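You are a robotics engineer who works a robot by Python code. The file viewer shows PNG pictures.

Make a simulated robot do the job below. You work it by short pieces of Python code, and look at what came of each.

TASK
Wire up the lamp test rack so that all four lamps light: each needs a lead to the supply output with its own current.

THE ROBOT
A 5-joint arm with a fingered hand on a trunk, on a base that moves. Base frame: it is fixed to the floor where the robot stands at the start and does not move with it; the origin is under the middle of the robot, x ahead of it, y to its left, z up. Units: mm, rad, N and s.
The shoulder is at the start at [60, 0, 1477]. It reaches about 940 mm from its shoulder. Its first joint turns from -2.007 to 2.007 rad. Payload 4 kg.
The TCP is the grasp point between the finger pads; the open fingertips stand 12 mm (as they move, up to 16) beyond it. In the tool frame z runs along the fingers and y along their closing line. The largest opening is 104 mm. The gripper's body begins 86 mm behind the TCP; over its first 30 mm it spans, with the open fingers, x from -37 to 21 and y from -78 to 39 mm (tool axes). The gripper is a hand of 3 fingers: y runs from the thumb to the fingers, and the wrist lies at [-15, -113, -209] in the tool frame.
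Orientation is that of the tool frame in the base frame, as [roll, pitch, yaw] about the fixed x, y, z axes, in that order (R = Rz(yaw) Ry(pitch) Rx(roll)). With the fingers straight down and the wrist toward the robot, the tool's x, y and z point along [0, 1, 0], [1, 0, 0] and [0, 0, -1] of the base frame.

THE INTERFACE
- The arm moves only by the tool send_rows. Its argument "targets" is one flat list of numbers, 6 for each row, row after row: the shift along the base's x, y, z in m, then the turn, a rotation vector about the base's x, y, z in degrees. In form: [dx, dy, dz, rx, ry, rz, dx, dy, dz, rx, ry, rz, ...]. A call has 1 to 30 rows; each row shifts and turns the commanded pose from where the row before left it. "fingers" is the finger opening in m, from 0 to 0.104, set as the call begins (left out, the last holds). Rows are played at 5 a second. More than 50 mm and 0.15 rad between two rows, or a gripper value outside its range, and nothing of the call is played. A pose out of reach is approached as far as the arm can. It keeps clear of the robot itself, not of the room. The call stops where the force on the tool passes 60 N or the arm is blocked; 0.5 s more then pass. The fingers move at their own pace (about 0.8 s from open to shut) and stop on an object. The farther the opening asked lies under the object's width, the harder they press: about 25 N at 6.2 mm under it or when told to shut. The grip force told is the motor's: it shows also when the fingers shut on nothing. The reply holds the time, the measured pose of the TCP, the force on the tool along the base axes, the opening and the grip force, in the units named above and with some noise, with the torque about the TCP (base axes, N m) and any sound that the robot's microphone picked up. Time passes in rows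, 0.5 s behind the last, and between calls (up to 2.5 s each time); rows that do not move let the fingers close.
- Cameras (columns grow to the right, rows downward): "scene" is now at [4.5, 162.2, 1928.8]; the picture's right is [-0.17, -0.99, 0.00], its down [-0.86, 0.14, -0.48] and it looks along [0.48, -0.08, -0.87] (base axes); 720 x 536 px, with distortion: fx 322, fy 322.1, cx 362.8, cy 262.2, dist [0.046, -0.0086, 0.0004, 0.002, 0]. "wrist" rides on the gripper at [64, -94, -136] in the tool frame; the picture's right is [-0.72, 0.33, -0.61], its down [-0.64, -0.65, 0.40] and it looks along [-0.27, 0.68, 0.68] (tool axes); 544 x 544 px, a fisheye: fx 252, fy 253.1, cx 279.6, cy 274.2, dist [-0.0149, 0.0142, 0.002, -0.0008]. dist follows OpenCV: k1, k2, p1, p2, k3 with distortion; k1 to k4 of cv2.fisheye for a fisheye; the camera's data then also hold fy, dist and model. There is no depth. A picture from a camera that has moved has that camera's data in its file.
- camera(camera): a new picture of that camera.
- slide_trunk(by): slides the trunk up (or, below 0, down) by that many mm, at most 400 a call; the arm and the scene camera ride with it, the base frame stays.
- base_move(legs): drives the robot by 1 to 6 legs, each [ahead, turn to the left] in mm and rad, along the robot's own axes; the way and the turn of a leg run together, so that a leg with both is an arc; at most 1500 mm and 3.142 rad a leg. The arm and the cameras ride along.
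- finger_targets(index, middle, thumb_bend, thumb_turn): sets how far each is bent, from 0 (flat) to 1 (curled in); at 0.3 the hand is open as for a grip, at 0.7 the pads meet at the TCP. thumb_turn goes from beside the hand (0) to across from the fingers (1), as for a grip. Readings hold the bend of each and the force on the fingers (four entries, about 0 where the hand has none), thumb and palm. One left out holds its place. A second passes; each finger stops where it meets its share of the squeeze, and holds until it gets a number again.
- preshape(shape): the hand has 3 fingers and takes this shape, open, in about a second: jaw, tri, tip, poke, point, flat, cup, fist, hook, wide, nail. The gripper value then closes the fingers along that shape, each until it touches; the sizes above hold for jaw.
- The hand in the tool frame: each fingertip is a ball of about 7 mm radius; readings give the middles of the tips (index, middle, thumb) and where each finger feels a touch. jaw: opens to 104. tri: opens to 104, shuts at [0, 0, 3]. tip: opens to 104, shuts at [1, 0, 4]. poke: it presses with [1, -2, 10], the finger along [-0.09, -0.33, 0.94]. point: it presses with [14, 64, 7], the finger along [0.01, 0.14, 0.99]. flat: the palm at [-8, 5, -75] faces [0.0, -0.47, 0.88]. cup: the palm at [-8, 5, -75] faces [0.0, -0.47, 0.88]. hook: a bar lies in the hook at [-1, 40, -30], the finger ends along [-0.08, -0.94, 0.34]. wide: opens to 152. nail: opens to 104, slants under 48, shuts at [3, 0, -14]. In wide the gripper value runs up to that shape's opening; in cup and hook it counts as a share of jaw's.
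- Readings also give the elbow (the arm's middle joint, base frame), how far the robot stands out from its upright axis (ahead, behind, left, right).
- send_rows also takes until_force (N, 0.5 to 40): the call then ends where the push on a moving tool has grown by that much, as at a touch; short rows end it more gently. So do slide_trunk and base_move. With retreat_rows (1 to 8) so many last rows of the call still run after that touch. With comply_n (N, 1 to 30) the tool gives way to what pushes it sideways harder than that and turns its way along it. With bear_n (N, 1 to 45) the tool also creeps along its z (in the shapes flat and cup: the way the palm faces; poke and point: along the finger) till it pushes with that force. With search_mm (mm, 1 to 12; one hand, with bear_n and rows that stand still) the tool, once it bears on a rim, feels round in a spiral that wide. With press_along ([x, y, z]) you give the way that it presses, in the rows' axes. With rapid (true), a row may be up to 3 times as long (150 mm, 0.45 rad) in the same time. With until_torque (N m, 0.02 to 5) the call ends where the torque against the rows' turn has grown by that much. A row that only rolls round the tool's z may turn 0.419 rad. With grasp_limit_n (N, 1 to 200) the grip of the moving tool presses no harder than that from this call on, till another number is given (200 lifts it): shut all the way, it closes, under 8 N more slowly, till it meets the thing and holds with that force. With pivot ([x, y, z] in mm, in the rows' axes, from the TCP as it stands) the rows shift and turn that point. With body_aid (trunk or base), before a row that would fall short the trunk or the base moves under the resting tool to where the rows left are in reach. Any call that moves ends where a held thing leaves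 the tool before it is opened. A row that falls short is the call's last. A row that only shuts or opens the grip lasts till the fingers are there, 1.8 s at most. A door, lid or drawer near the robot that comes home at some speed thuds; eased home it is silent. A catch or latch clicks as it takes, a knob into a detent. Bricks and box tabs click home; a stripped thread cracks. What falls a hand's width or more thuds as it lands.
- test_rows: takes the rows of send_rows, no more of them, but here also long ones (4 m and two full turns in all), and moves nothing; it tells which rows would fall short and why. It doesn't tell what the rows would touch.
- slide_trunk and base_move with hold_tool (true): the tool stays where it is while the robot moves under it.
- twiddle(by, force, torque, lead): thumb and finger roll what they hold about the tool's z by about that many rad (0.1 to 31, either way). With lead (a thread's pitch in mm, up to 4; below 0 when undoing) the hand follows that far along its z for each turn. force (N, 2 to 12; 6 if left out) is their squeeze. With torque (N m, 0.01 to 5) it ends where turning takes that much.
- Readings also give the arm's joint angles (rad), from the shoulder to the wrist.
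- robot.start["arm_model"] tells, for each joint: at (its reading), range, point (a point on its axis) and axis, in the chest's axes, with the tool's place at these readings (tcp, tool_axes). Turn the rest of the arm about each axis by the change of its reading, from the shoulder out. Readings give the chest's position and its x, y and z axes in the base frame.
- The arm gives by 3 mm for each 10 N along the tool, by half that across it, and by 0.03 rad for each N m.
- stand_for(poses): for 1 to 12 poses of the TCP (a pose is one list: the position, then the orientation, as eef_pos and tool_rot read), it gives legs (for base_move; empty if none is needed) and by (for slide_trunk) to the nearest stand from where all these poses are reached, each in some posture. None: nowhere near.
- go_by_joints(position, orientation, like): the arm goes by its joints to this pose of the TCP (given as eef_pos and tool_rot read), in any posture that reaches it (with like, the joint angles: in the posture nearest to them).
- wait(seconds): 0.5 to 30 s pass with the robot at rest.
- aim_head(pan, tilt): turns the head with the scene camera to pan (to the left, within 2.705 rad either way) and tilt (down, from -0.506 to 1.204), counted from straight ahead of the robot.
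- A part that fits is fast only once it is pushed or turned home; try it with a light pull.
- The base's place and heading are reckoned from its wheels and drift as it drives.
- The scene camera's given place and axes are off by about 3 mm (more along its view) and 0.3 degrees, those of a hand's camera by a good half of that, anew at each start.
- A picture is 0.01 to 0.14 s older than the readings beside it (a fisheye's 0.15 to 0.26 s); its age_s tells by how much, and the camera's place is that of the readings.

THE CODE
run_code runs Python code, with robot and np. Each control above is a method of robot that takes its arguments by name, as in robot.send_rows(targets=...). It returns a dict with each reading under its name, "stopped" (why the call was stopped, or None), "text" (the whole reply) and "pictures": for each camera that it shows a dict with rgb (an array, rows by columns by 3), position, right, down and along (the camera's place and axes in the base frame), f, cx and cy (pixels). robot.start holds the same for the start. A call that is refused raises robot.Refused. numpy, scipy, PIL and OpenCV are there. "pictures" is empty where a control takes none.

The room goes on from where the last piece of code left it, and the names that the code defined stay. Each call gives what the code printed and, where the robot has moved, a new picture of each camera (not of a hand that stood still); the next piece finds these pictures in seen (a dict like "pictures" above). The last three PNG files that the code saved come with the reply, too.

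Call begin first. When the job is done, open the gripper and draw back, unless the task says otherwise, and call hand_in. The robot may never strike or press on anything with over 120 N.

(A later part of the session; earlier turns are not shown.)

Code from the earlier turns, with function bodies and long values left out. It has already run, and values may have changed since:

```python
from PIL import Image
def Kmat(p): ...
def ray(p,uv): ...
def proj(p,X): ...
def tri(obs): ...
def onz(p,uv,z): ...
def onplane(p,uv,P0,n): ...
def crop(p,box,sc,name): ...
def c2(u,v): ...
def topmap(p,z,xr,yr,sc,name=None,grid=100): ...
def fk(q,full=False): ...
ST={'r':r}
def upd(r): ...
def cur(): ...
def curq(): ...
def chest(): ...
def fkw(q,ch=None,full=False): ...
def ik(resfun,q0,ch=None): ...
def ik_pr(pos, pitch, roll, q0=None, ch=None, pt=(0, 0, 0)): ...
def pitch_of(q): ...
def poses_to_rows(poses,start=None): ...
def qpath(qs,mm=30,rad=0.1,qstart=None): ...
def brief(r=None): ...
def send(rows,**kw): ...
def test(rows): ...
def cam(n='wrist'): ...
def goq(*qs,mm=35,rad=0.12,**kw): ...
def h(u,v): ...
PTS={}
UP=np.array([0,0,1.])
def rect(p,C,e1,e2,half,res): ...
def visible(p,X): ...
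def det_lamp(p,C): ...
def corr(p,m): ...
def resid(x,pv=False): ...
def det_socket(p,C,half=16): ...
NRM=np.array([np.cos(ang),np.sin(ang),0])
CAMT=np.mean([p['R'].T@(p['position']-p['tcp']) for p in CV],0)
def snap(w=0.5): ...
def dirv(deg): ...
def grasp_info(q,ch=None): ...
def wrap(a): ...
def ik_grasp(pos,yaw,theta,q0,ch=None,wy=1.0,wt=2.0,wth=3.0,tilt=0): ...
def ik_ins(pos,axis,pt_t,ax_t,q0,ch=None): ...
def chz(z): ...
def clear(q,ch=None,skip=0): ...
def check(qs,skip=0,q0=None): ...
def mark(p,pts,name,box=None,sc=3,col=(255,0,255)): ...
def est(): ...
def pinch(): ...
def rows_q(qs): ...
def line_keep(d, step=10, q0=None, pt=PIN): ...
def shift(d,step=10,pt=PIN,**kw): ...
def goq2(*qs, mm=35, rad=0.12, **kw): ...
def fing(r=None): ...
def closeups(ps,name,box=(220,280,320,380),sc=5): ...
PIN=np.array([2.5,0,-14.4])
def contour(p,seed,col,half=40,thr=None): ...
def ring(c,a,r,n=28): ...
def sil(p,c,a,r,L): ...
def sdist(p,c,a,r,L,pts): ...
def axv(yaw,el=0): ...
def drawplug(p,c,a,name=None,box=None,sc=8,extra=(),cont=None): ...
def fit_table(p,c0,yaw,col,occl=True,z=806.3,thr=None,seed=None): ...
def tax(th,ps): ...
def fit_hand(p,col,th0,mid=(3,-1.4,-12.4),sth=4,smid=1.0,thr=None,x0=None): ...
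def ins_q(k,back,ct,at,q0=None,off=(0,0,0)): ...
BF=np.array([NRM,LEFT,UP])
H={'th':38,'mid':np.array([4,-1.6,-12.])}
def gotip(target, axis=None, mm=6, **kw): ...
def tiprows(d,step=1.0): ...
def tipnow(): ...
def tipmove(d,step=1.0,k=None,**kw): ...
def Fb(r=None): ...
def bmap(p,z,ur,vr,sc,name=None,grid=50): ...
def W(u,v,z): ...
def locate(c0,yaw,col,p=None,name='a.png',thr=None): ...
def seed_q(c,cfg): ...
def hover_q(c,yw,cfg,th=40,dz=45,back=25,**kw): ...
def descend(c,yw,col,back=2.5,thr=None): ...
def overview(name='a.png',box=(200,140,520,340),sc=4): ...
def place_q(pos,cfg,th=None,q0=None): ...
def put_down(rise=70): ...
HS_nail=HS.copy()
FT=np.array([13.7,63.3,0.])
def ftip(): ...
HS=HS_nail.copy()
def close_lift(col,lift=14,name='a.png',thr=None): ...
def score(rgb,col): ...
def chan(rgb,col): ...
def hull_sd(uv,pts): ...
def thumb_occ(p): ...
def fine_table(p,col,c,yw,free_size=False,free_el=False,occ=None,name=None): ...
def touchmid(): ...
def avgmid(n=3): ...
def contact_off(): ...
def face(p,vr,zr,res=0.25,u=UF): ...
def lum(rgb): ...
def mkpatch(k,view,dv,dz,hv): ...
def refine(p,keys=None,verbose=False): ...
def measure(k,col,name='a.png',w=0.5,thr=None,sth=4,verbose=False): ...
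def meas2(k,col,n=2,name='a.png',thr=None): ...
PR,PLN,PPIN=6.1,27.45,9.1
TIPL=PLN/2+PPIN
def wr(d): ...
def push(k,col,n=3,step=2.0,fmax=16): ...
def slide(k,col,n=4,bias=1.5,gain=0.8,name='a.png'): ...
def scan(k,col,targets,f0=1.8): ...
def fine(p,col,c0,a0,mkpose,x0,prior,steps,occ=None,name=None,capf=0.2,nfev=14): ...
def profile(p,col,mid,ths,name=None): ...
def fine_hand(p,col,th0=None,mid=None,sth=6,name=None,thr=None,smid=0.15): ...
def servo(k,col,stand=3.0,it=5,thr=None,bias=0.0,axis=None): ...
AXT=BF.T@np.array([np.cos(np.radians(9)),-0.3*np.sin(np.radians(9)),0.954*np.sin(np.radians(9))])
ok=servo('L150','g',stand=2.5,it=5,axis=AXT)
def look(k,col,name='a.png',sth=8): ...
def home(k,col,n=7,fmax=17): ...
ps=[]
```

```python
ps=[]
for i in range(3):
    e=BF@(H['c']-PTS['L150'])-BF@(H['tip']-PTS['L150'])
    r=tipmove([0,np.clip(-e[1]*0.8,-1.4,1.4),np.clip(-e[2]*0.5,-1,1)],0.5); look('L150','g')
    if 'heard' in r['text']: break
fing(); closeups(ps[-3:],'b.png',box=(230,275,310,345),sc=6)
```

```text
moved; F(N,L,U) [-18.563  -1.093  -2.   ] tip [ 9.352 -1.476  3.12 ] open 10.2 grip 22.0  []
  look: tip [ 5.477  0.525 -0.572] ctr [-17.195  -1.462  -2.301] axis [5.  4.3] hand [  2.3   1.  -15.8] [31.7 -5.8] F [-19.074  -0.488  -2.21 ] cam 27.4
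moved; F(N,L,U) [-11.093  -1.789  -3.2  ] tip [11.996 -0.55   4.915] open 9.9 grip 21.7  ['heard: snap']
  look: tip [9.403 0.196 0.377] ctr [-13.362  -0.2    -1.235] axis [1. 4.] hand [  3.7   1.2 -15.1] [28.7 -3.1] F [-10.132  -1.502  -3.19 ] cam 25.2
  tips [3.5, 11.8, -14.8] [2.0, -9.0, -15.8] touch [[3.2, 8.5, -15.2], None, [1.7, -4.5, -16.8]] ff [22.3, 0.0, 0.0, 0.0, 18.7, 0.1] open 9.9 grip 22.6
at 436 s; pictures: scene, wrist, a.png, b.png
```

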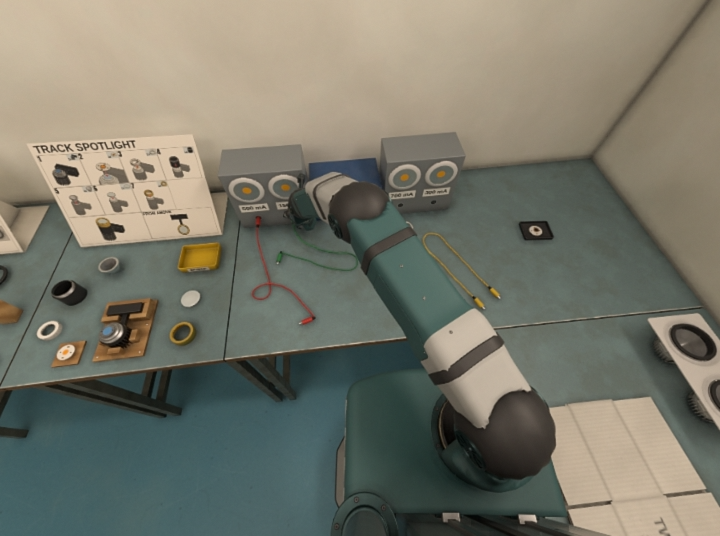

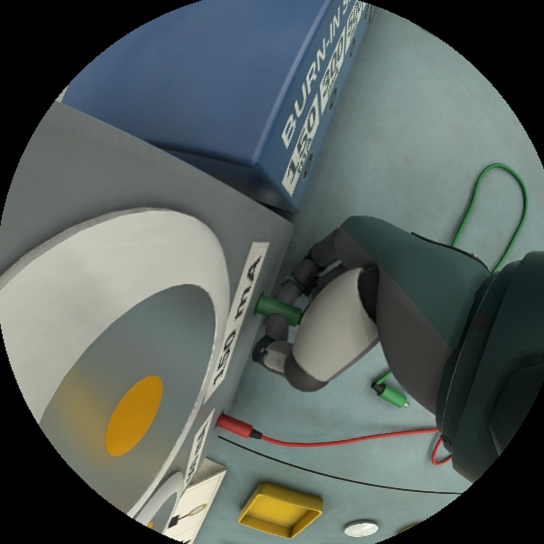

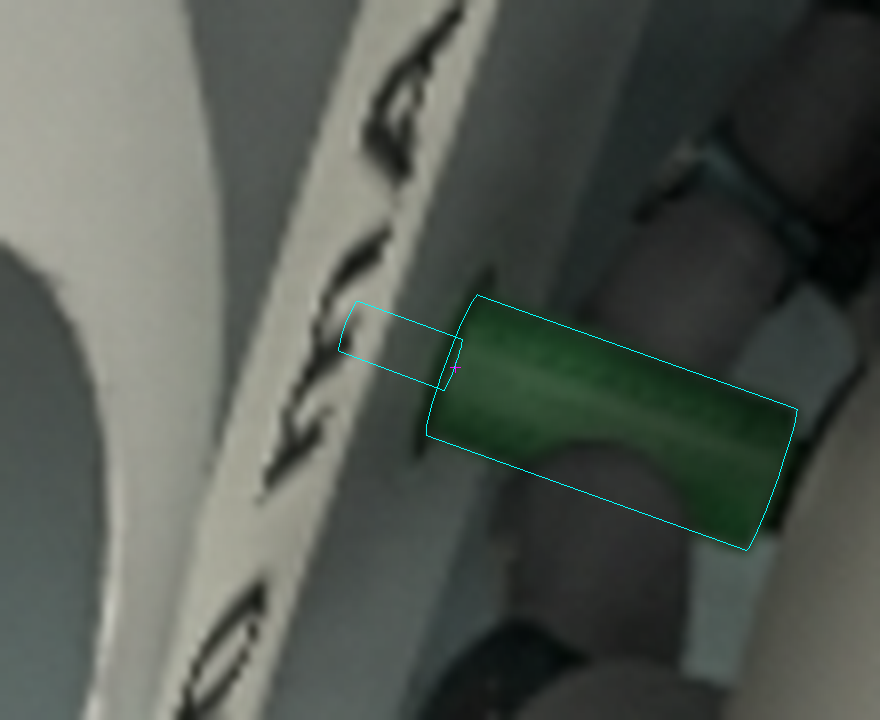

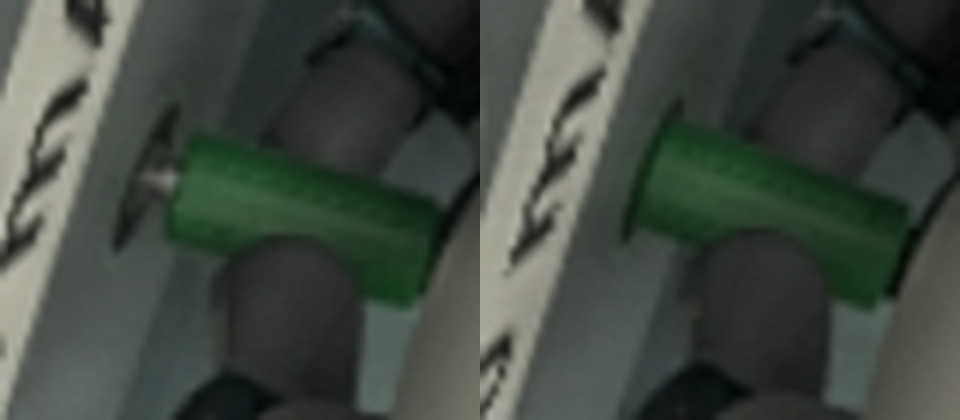

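```python
def pulltest(k,col):
    for i in range(9):
        F=Fb(); st_=-1.6 if F[0]<-3 else -1.0
        r=send(tiprows([st_,np.clip(F[1]*0.25,-0.5,0.5),np.clip(F[2]*0.25,-0.5,0.5)],0.8)); upd(robot.wait(seconds=0.5))
        if Fb()[0]>2.2: break
    print('pull',Fb()); look(k,col)
    for i in range(4):
        r=send(tiprows([0.9,0,0],0.9)); upd(robot.wait(seconds=0.5))
        if Fb()[0]<0: break
    print('rest',Fb())
def release(k,name='b.png',up=(-35,-10,75.)):
    r=upd(robot.send_rows(targets=[0]*6*3,fingers=0.021)); fing()
    P_,R_=est(); d=-R_[:,2]*40+UP*3; qs=line_keep(d,5)
    r=send(rows_q(qs),until_force=4); brief()
    if not r['stopped']:
        r=shift(BF.T@np.array(up),12,until_force=5); brief()
    p=refine(snap()); drawplug(p,PTS[k]-NRM*PLN/2,NRM,name)
pulltest('L150','g'); release('L150')
```

```text
pull [ 2.584 -2.134  0.06 ]
  look: tip [ 9.165 -0.17   1.184] ctr [-13.492   0.203  -1.551] axis [-0.9  6.9] hand [  4.6   1.  -14.7] [25.4 -4. ] F [ 2.59  -2.416  0.65 ] cam 26.7
rest [-0.379 -2.563 -0.14 ]
  tips [3.0, 17.9, -14.3] [1.7, -18.0, -15.1] touch [None, [-11.9, 2.3, -24.9], None] ff [0.0, 3.3, 0.1, 0.0, 0.1, 0.0] open 21.1 grip 0.1
t 448.9 pos [664.0, 383.8, 858.8] q [-0.546  1.101  1.344  0.218  2.37 ] F [-0.6, 0.8, 0.5] open 21.4 grip 0.0  
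t 452.6 pos [632.3, 369.2, 934.1] q [-0.552  0.864  1.569  0.23   2.375] F [-0.6, 0.3, -0.5] open 21.4 grip 0.0
at 453 s; pictures: scene, wrist, a.png, b.png
```

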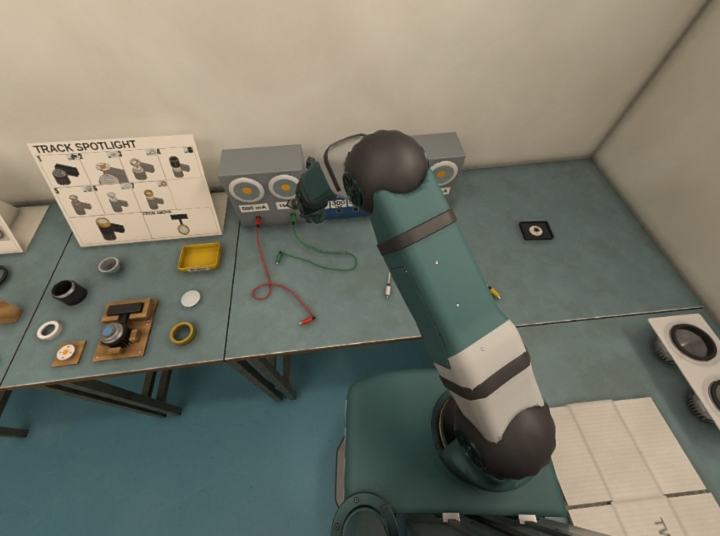

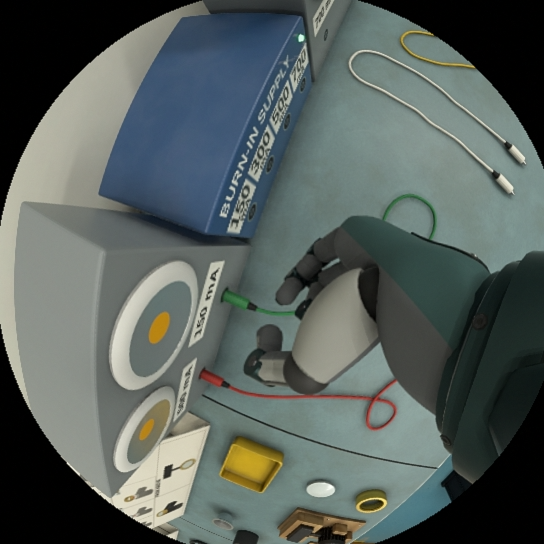

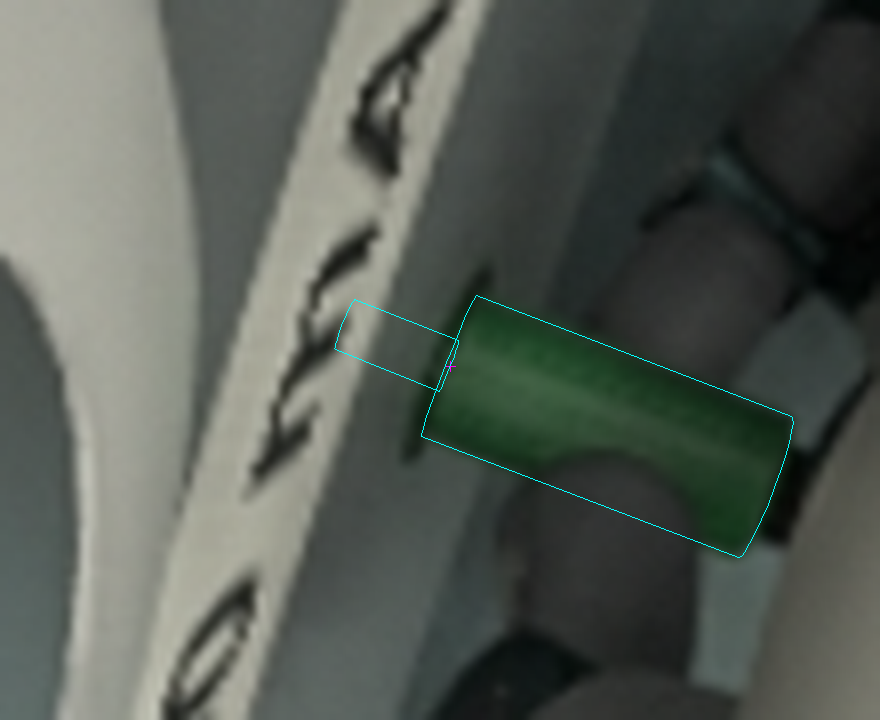

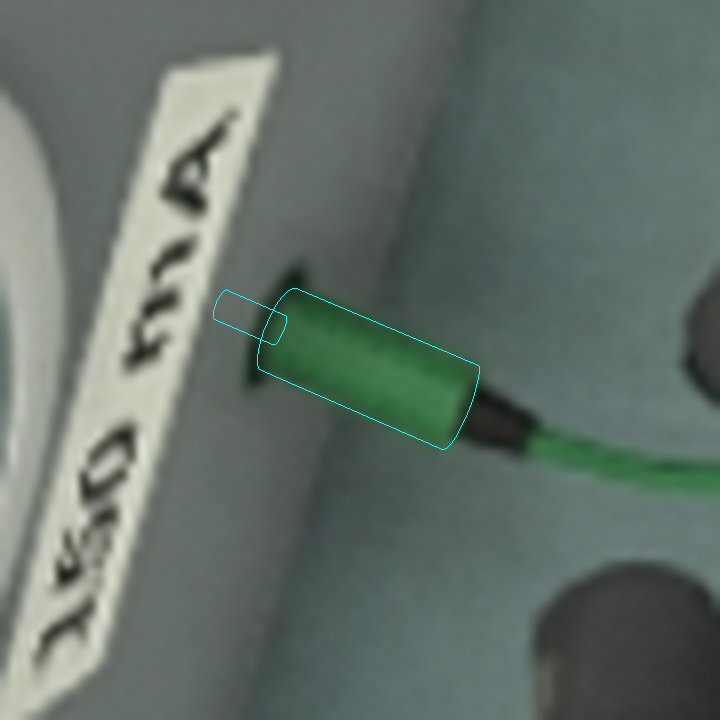

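```python
q,e=ik_pr(W(560,230,930),0.15,0.3,curq(),pt=PIN); check([q]); r=goq2(q,fingers=0.026); brief()
p=snap(); bmap(p,805,(330,760),(50,500),2.4,'b.png')
```

```text
clear bench 108 (2) rack 52 (5)
t 457.1 pos [517.9, 290.7, 918.7] q [-0.52   0.787  1.611  0.585  0.298] F [-1.1, 0.4, -0.5] open 26.4 grip 0.0
at 458 s; pictures: scene, wrist, b.png
```

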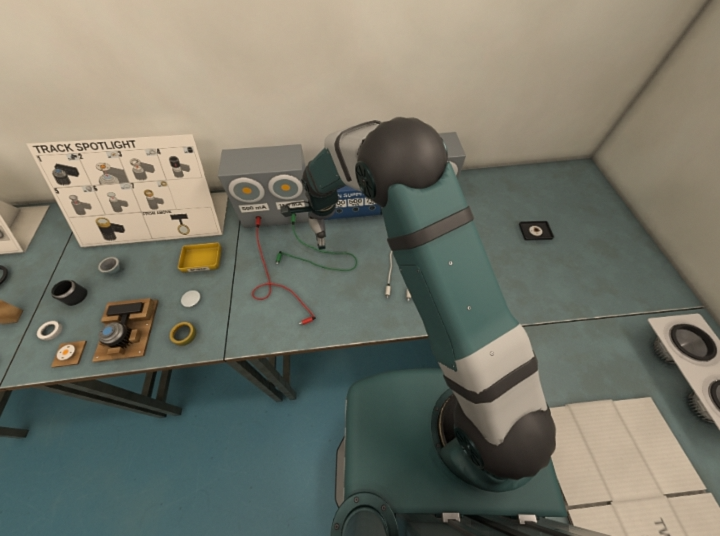

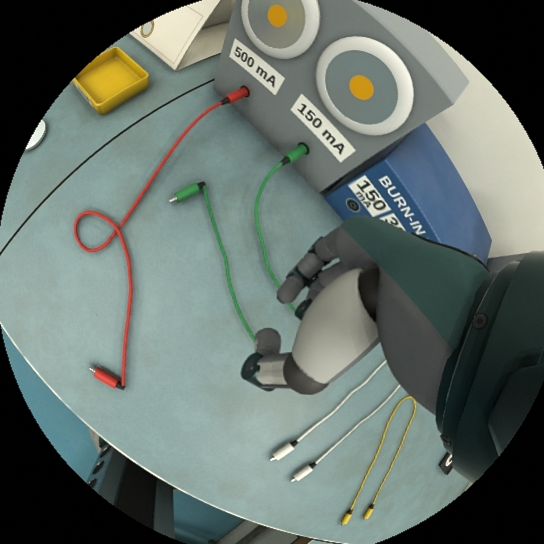

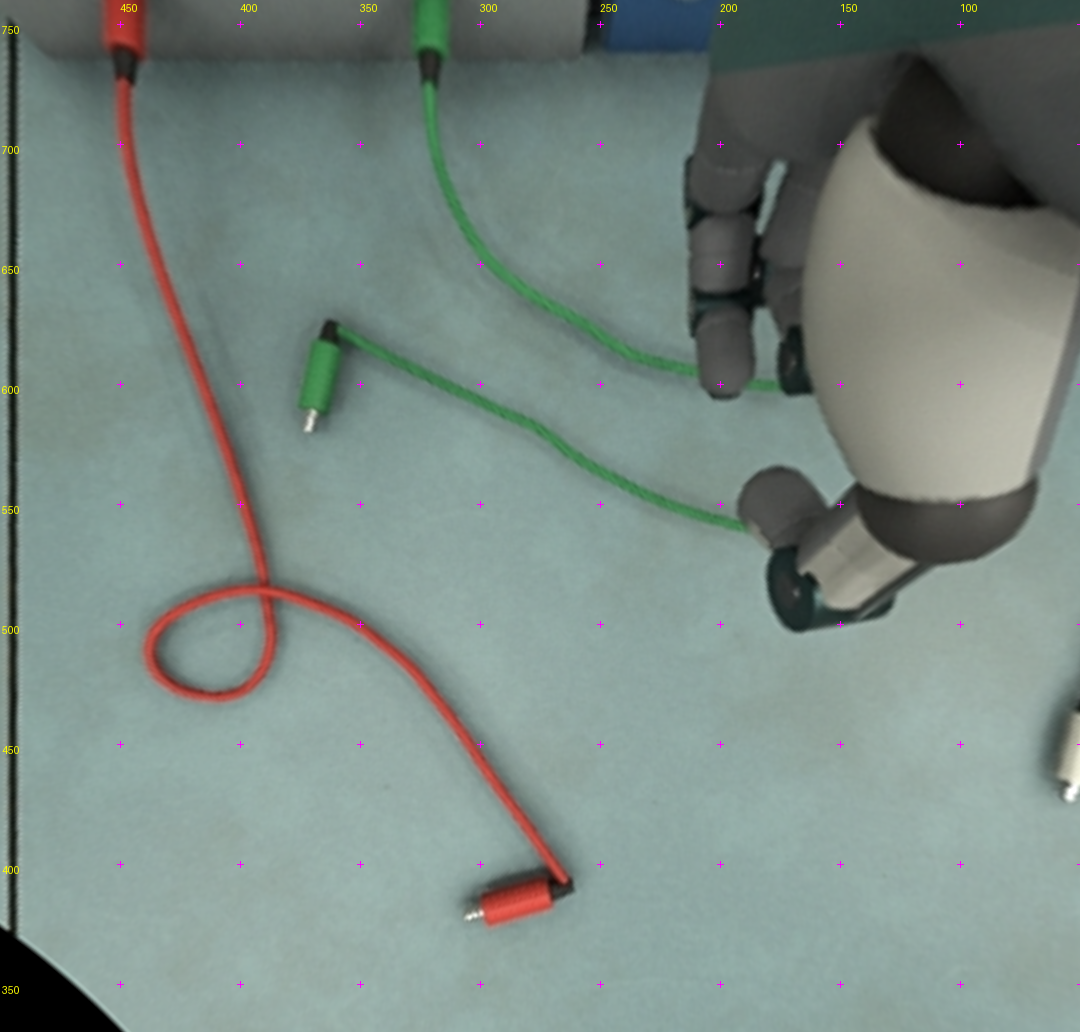

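```python
HS_pt=np.vstack([[(*FT,7.5),(12,61,-22,8),(10,54,-45,9),(5,32,-80,13),(-10,27,-33,9),(17,8,-18,10),(14,33,-25,8)],HS_nail[11:]])
def to_point():
    global HS
    upd(robot.preshape(shape='point')); upd(robot.finger_targets(thumb_bend=1.0,thumb_turn=1.0)); upd(robot.wait(seconds=0.5)); HS=HS_pt; print(ST['r']['fingertips'])
def to_nail(op=0.026):
    global HS
    upd(robot.preshape(shape='nail')); upd(robot.send_rows(targets=[0]*12,fingers=op,grasp_limit_n=25)); HS=HS_nail.copy()
def fpath(pts,step=3,pitch=0.72,**kw):
    q=curq(); P_,R_=fkw(q); a=P_+R_@FT; off=a-(est()[0]+est()[1]@FT); qs=[]
    for b in pts:
        b=b+off; n=max(1,int(np.ceil(np.linalg.norm(b-a)/step)))
        for i in range(1,n+1):
            q,e=ik_pr(a+(b-a)*i/n,pitch,0.0,q,pt=FT); qs.append(q)
        a=b
    return send(rows_q(qs),**kw)
def swing(c,yw,yw2,rad=29,lead=14):
    J=c-axv(np.radians(yw))*23; sg=np.sign(wrap(yw2-yw)); lag=np.degrees(np.arcsin(13.3/rad))
    a0=yw-sg*(lag+lead); a1=yw+wrap(yw2-yw)-sg*lag
    P0=J+rad*dirv(a0); q,e=ik_pr(np.r_[P0[:2],845],0.72,0,curq(),pt=FT); check([q]); goq2(q,mm=25)
    r=fpath([np.r_[P0[:2],815]],8); r=shift([0,0,-14],2,pt=FT,until_force=2); fing(); z=ftip()[2]+2.0; print('z',z)
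    if z>812: print('not down'); return
    r=fpath([np.r_[(J+rad*dirv(a))[:2],z] for a in np.linspace(a0,a1,14)],2.5,until_force=4); brief()
    r=shift(-sg*dirv(yw2+90)*3+UP*70,12,pt=FT)
c,yw=locate(W(604,367,806),175,'g',p,None)
to_point(); swing(c,yw,90)
to_nail(); q,e=ik_pr(W(600,300,890),0.5,0.6,curq(),pt=PIN); check([q]); r=goq2(q); brief()
p=snap(); bmap(p,805,(480,760),(200,480),3.5,'b.png')
```

```text
plug [555.378 435.487 806.3  ] bench [603.371 366.111 806.3  ] yaw 170.7
[[14.0, 62.7, -0.5], [-9.7, -7.1, -57.3], [12.4, 36.0, -34.0]]
clear bench 37 (0) rack 97 (7)
  tips [13.2, 61.5, -0.5] [12.4, 36.0, -34.0] touch [[13.0, 62.1, 5.7], None, None] ff [0.6, 0.1, 0.0, 0.0, 0.1, 0.0] open 28.5 grip 0.3
z 809.0548453416798
t 471.7 pos [525.6, 403.4, 803.3] q [-0.691  1.051  1.686 -0.314  0.   ] F [0.1, 0.3, 0.8] open 28.5 grip 0.0  
clear bench 73 (5) rack 71 (2)
t 478.7 pos [556.5, 368.9, 876.4] q [-0.586  0.897  1.632  0.113  0.597] F [0.7, 0.4, -0.4] open 26.6 grip 0.0
at 479 s; pictures: scene, wrist, b.png
```

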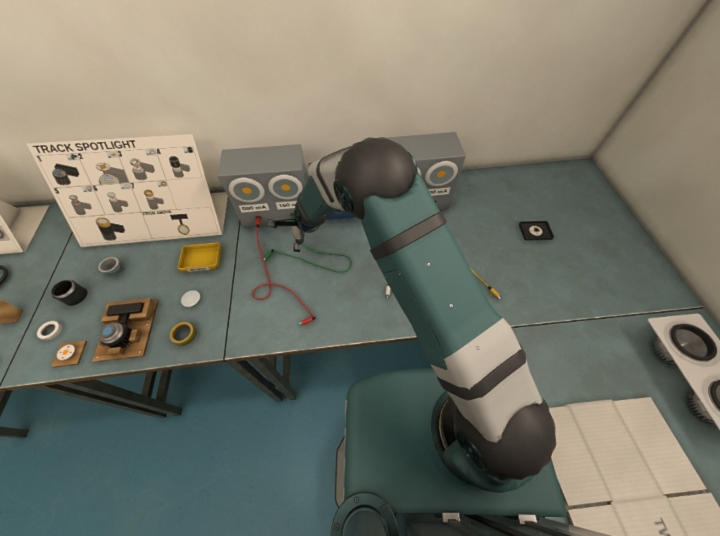

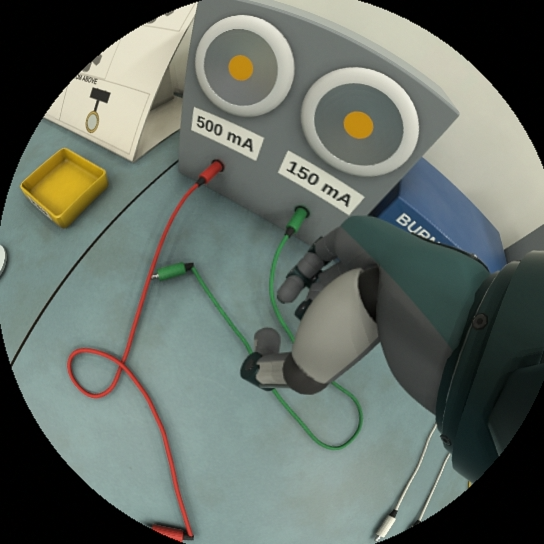

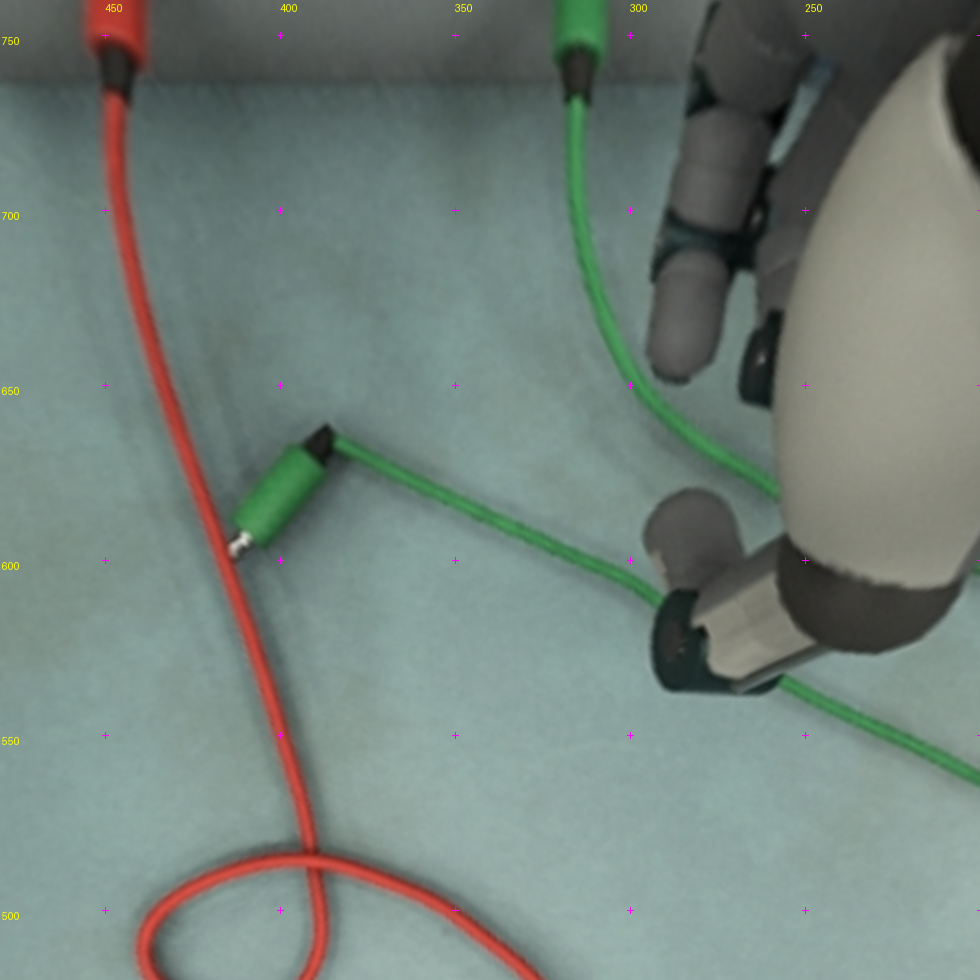

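```python
c,yw=locate(W(619,401,806),147,'g',p,None)
to_point()
a=dirv(yw); n=dirv(yw-90); P0=c-a*6+n*16.5; print(BF@P0)
q,e=ik_pr(np.r_[P0[:2],855],0.72,0,curq(),pt=FT); check([q]); goq2(q,mm=25)
r=fpath([np.r_[P0[:2],815]],6,until_force=2); r=shift([0,0,-14],2,pt=FT,until_force=2); fing(); z=ftip()[2]+2.0; print('z',z)
if z<812:
    r=fpath([np.r_[P0[:2],z],np.r_[(P0-n*45)[:2],z]],2.5,until_force=4); brief()
p=snap(); bmap(p,805,(480,760),(200,480),3.5,'b.png')
```

```text
plug [566.204 470.491 806.3  ] bench [618.296 399.573 806.3  ] yaw 149.6
[[14.0, 62.3, -1.0], [-9.9, -7.1, -56.4], [11.9, 36.2, -34.2]]
[633.056 409.081 806.3  ]
clear bench 47 (0) rack 60 (1)
  tips [14.0, 63.5, -0.1] [11.9, 36.2, -34.2] touch [[13.9, 62.0, 6.3], None, None] ff [0.9, 0.0, 0.0, 0.0, 0.0, 0.0] open 27.8 grip 0.4
z 808.9158214314019
t 492.7 pos [517.0, 392.5, 802.8] q [-0.684  1.037  1.733 -0.344 -0.005] F [-0.3, 0.6, 0.7] open 27.9 grip 0.3
at 493 s; pictures: scene, wrist, b.png
```

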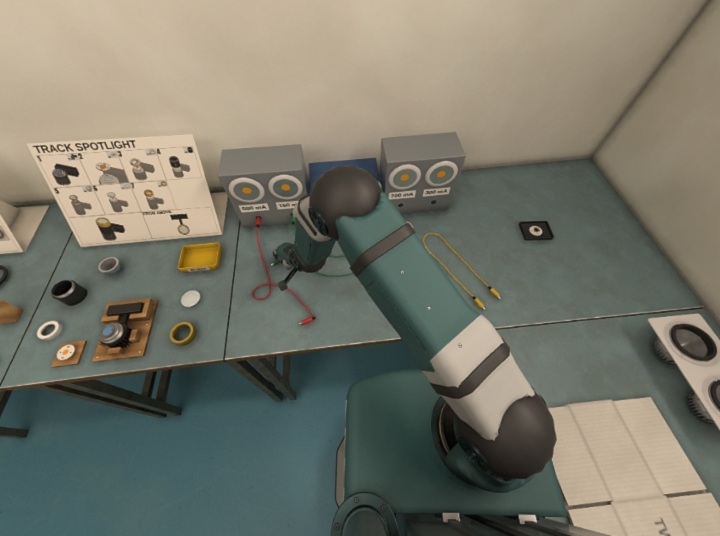

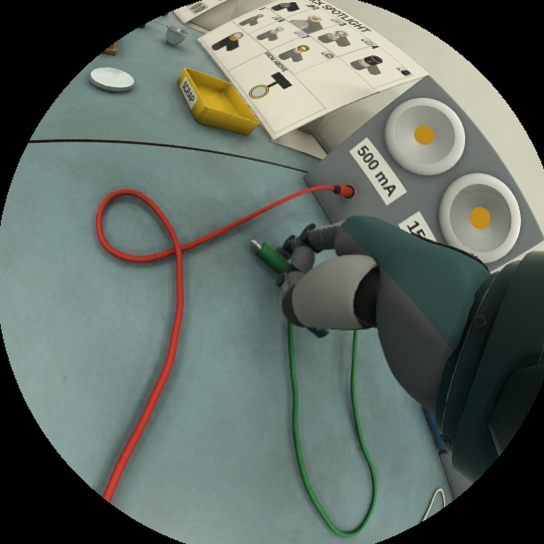

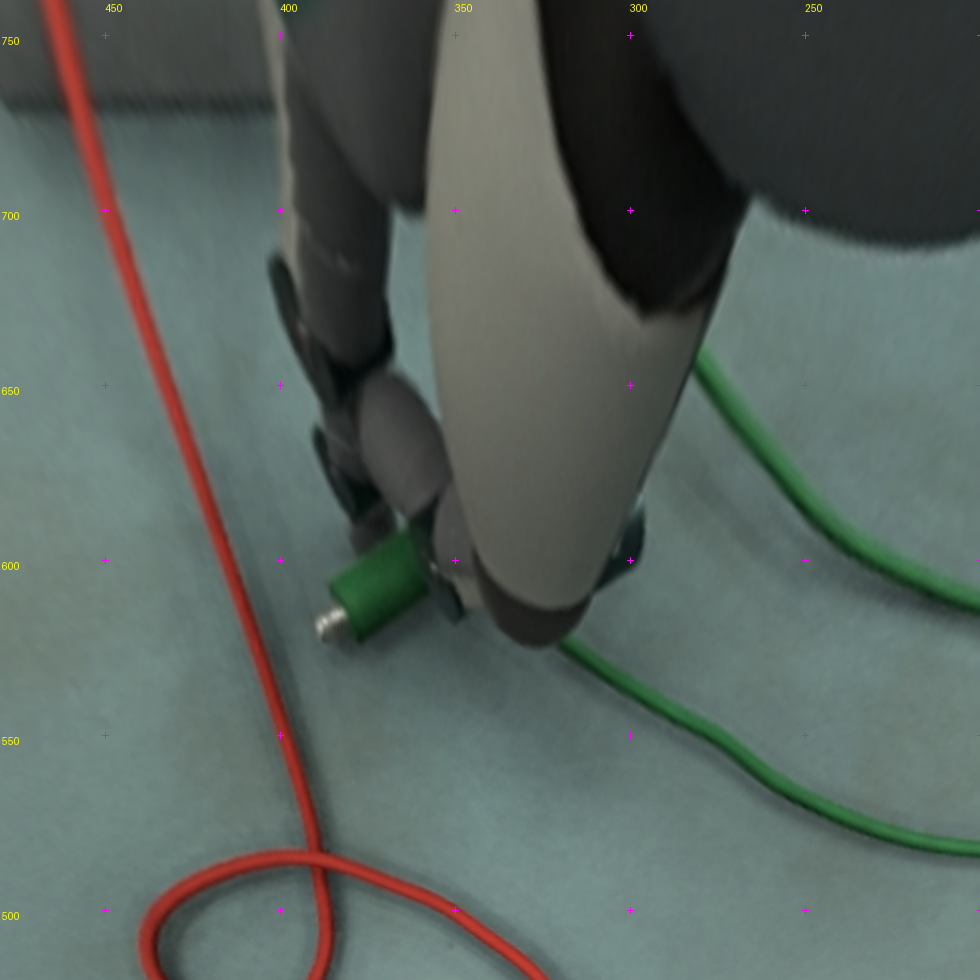

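```python
import inspect
r=shift(-NRM*5+UP*30,8,pt=FT); brief()
r=shift(UP*60-NRM*20,15,pt=FT); brief()
to_nail(); brief()
s_=overview()
bmap(s_,806,(320,760),(-300,520),1.6,'b.png')
p=snap(); Image.fromarray(p['rgb']).resize((1088,1088)).save('c.png')
```

```text
t 494.6 pos [512.8, 391.0, 832.1] q [-0.689  0.951  1.794 -0.318 -0.002] F [0.2, 0.2, -0.2] open 27.8 grip 0.1  
t 496.0 pos [493.0, 389.1, 893.9] q [-0.705  0.775  1.908 -0.253  0.014] F [-0.1, -0.2, 0.4] open 27.8 grip 0.0  
t 499.1 pos [493.2, 389.4, 893.5] q [-0.705  0.777  1.906 -0.251  0.016] F [0.19, -0.07, -0.05] open 25.1 grip 0.1
at 500 s; pictures: scene, wrist, a.png, b.png, c.png
```

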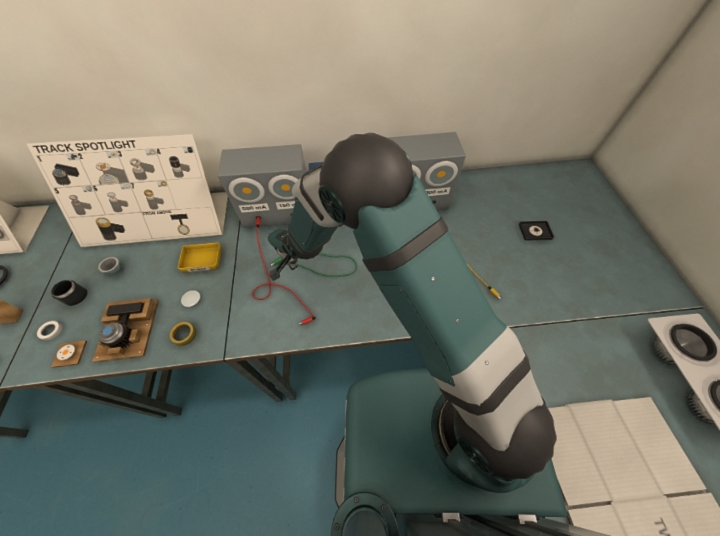

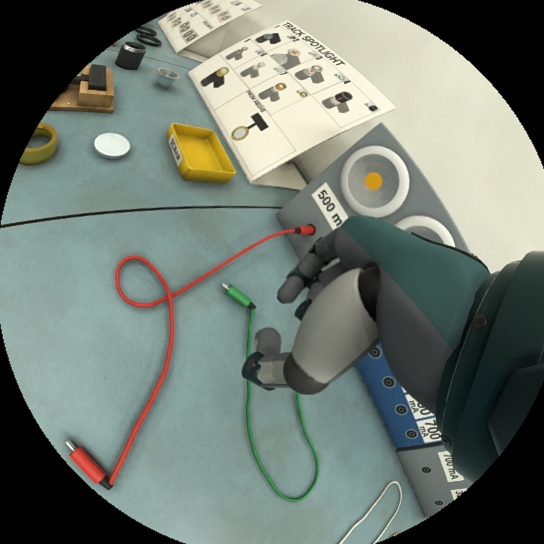

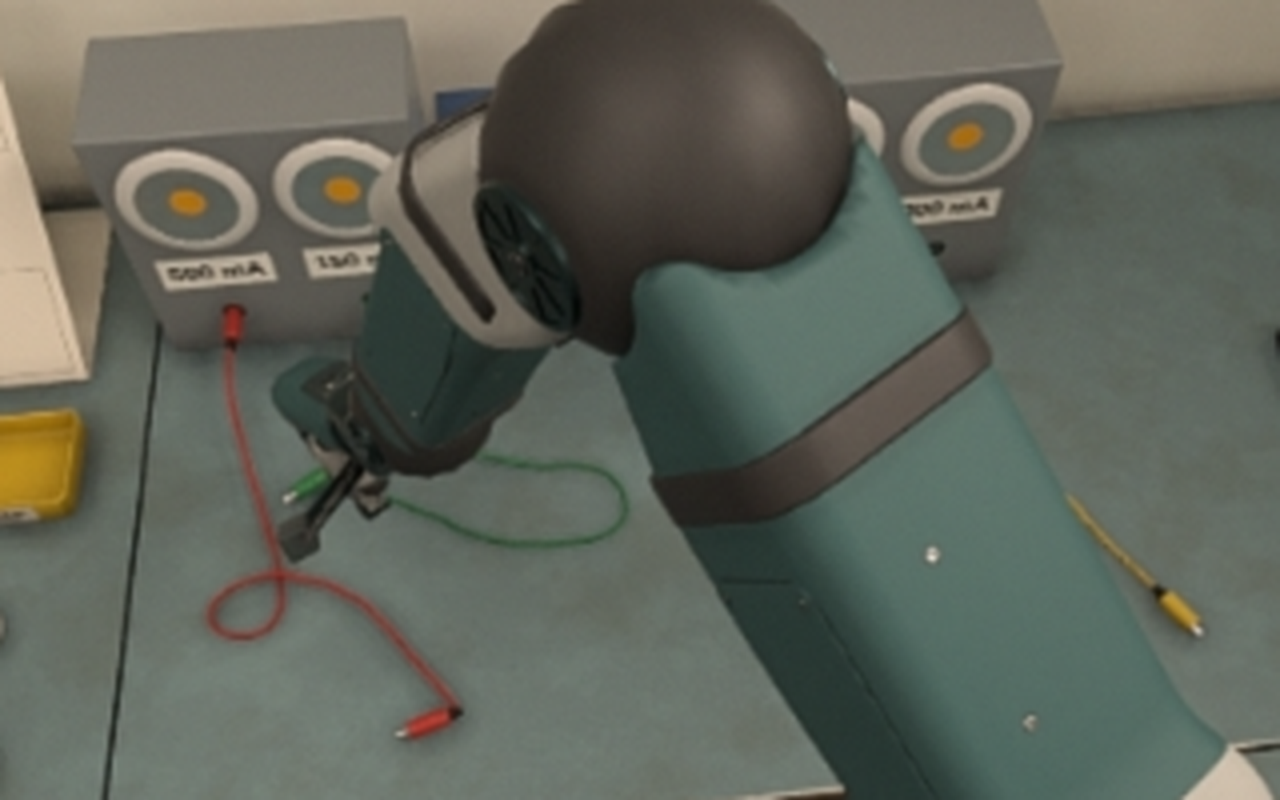

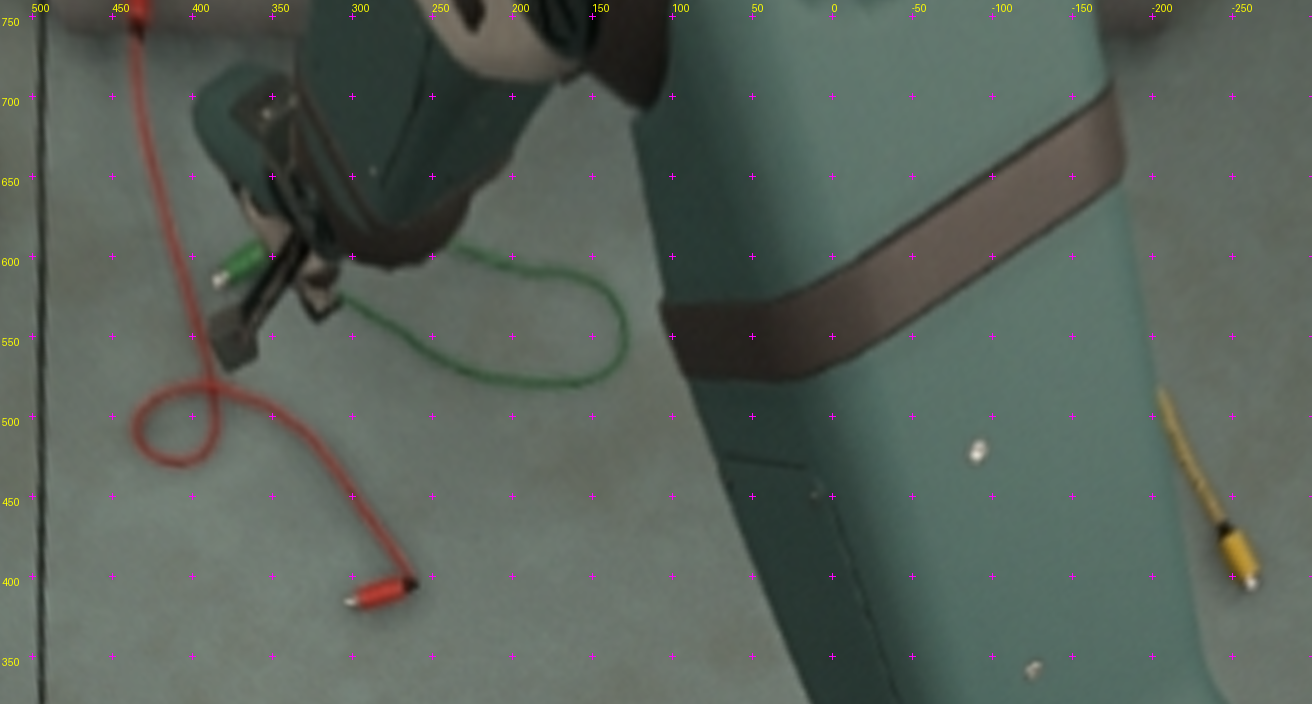

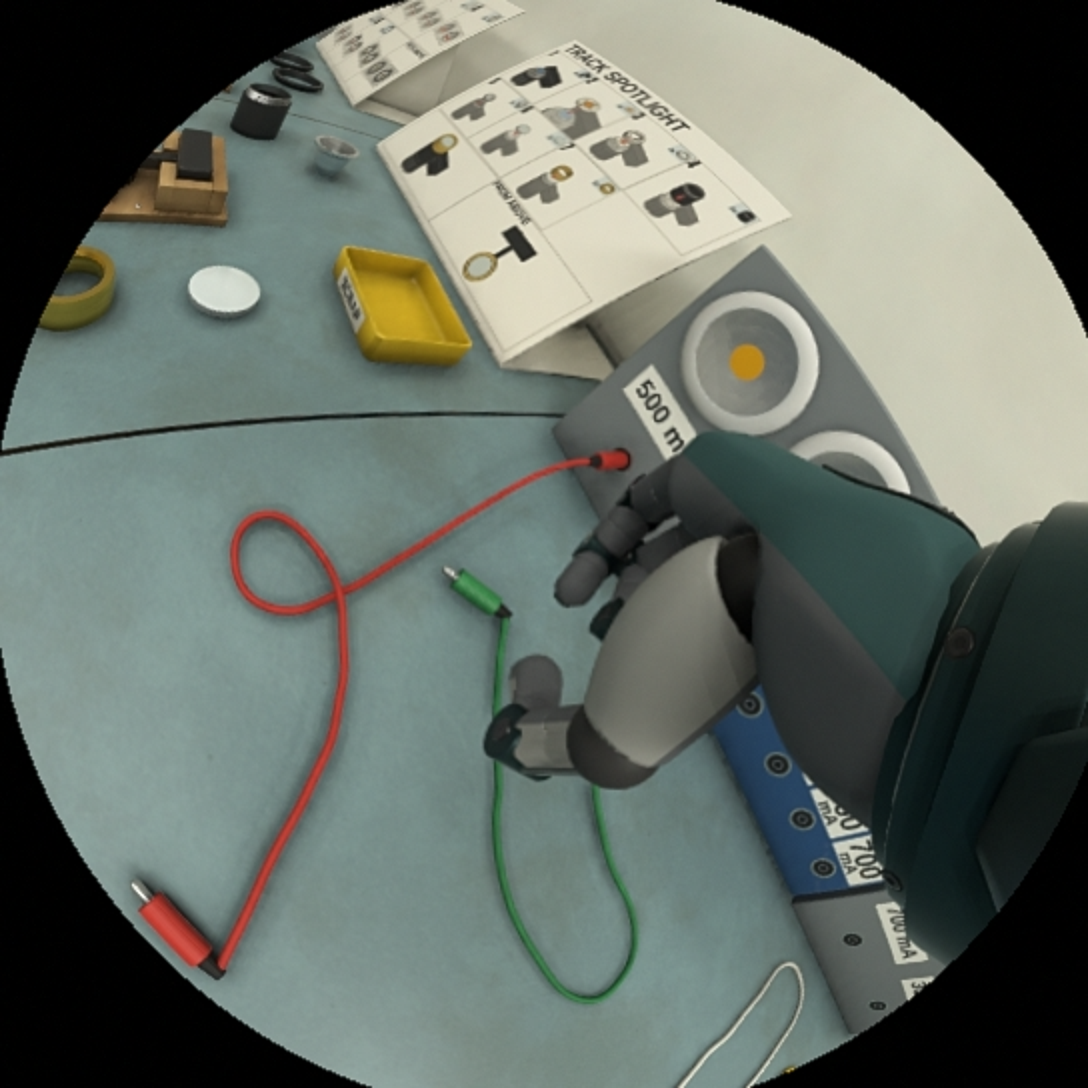

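```python
c,yw=locate(W(592,367,806),132,'g',p,'a.png')
```

```text
plug [543.954 438.786 806.3  ] bench [592.422 370.75  806.3  ] yaw 128.5
at 500 s; pictures: a.png
```

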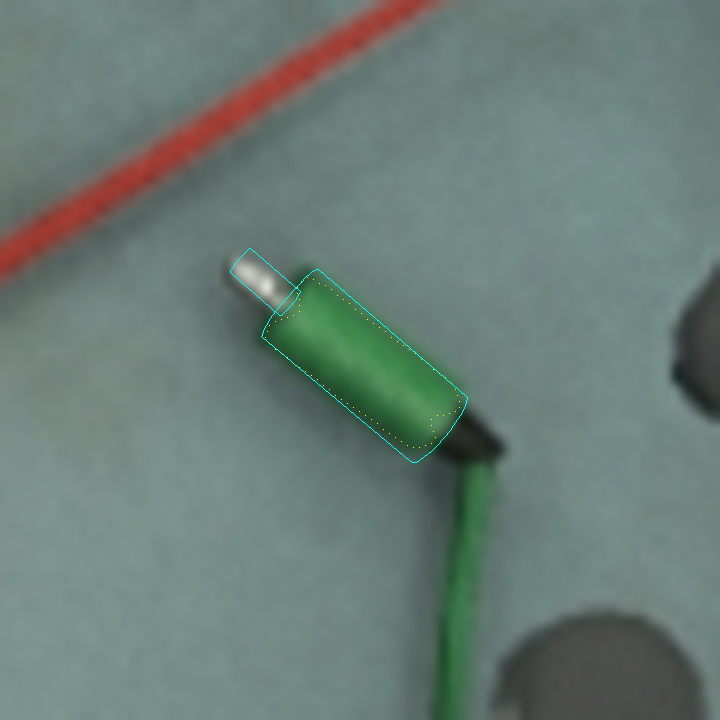

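```python
for th in (0,4,10,20,30,40):
    q,e=ik_grasp(c,0,th,seed_q(c,1),wy=0,wt=6); print(th,q,grasp_info(q),clear(q,skip=2))
q=hover_q(c,yw,1,th=6,dz=45,back=15); check([q]); goq2(q); brief()
p=snap(); c,yw=locate(c,yw,'g',p,'a.png')
```

```text
0 [-0.709  1.146  1.452 -0.102  0.   ] {'yaw': np.float64(130.62233348080233), 'theta': np.float64(-1.5685126972744014e-15), 'ytilt': np.float64(-1.640953489171548e-14)} ((np.float64(-5.100000000000136), '5'), (np.float64(88.94908087857061), '2'))
4 [-0.705  1.146  1.461 -0.114  0.116] {'yaw': np.float64(125.07396463560482), 'theta': np.float64(3.999999999999999), 'ytilt': np.float64(-8.093407649120518e-15)} ((np.float64(-5.13390385697619), '5'), (np.float64(86.02189704276077), '2'))
10 [-0.699  1.145  1.483 -0.153  0.285] {'yaw': np.float64(117.0508442593337), 'theta': np.float64(9.999999999999993), 'ytilt': np.float64(-1.673979240927594e-14)} ((np.float64(-5.18074719003846), '5'), (np.float64(83.0214298948622), '2'))
20 [-0.692  1.148  1.535 -0.263  0.544] {'yaw': np.float64(105.22465183123053), 'theta': np.float64(19.999999999999705), 'ytilt': np.float64(-1.437022496639811e-13)} ((np.float64(-5.246887119977259), '5'), (np.float64(81.45082313114449), '2'))
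30 [-0.688  1.163  1.587 -0.416  0.765] {'yaw': np.float64(95.8719259890358), 'theta': np.float64(30.00000000000001), 'ytilt': np.float64(-5.667804316921815e-15)} ((np.float64(-5.296410161514132), '5'), (np.float64(82.84037053344468), '2'))
40 [-0.687  1.196  1.626 -0.593  0.949] {'yaw': np.float64(88.90774313317006), 'theta': np.float64(39.99999999999996), 'ytilt': np.float64(-3.354236813763377e-14)} ((np.float64(-5.327811582091044), '5'), (np.float64(85.55819442331062), '2'))
grasp q [-0.68   1.035  1.529 -0.075  0.146] {'yaw': 122.3, 'theta': 5.1, 'ytilt': 0.0}
clear bench 40 (5) rack 77 (2)
t 500.7 pos [553.9, 426.7, 837.0] q [-0.682  1.031  1.534 -0.077  0.145] F [0.0, -1.0, -0.8] open 25.7 grip 0.0  
plug [543.157 437.739 806.3  ] bench [591.506 369.805 806.3  ] yaw 132.8
at 501 s; pictures: scene, wrist, a.png
```

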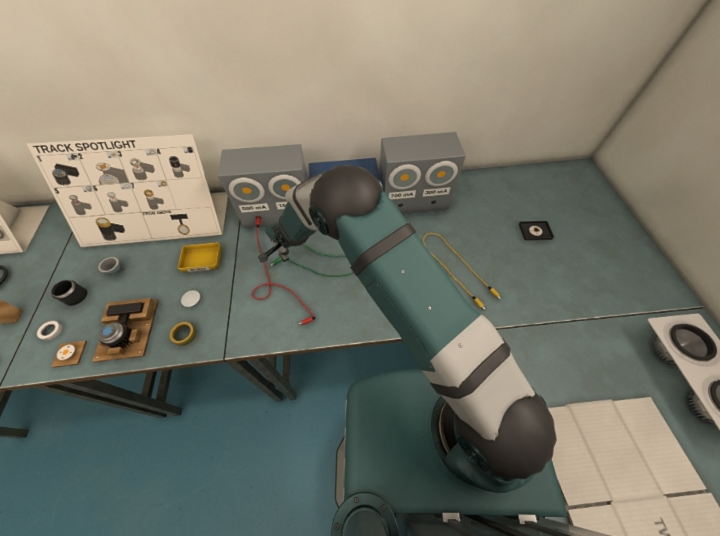

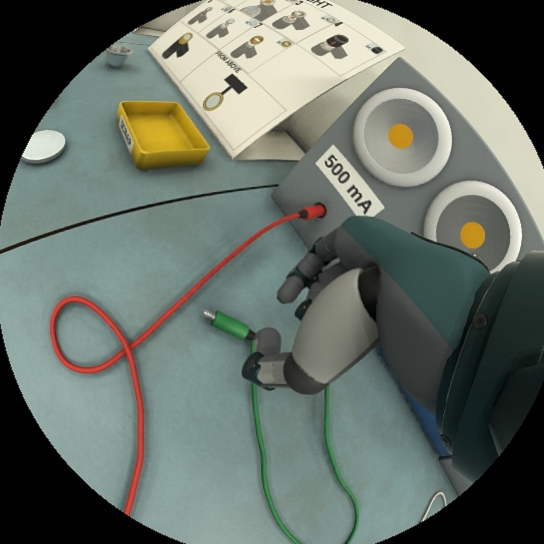

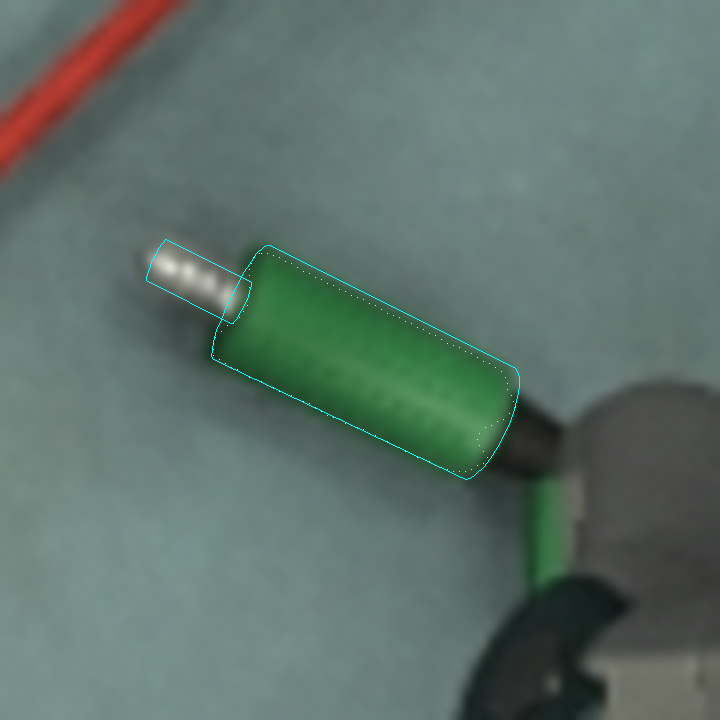

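```python
q=hover_q(c,yw,1,th=1,dz=30,back=5); check([q]); goq2(q,mm=10)
c,yw=descend(c,yw,'g',back=1.0)
r=upd(robot.send_rows(targets=[0]*6*3,bear_n=2.5,press_along=[0,0,-1])); pa=snap(0)
r=upd(robot.send_rows(targets=[0]*6*5,fingers=0,grasp_limit_n=5,bear_n=2.5,press_along=[0,0,-1])); brief(); fing()
pb=snap(); closeups([pa,pb],'a.png',box=(230,270,330,370),sc=5); print(pinch())
```

```text
grasp q [-0.701  1.071  1.5   -0.076  0.014] {'yaw': 129.5, 'theta': 0.5, 'ytilt': 0.0}
clear bench 25 (5) rack 77 (2)
plug [542.428 435.566 806.3  ] bench [590.523 367.734 806.3  ] yaw 129.2
corr [-0.928  0.011  0.   ] {'yaw': np.float64(129.4391289529105), 'theta': np.float64(0.7143545545862798), 'ytilt': np.float64(-0.020924058426490574)}
t 506.5 pos [544.5, 435.0, 793.5] q [-0.707  1.136  1.468 -0.11   0.023] F [0.6, -1.2, 1.3] open 25.7 grip 0.1 STOP: stopped in row 10: the force on the tool changed by as much as was asked; the commanded pose now lies on the row's line, as far along as the tool got
  tips [1.8, 19.6, -13.6] [1.7, -21.7, -14.9] touch [[5.8, 16.2, -6.7], None, None] ff [1.6, 0.0, 0.0, 0.1, 0.0, 0.1] open 25.7 grip 0.1
pinch [542.933 436.747 808.435]
t 508.9 pos [544.2, 435.1, 793.2] q [-0.709  1.138  1.468 -0.11   0.023] F [0.32, 0.22, 2.46] open 9.4 grip 5.5  
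  tips [4.1, 6.4, -13.8] [3.0, -17.5, -15.0] touch [[3.9, 5.7, -11.2], None, [3.5, -12.1, -12.7]] ff [3.7, 0.0, 0.0, 0.0, 2.8, 0.0] open 9.4 grip 5.5
[541.955 436.891 808.426]
at 509 s; pictures: scene, wrist, a.png
```

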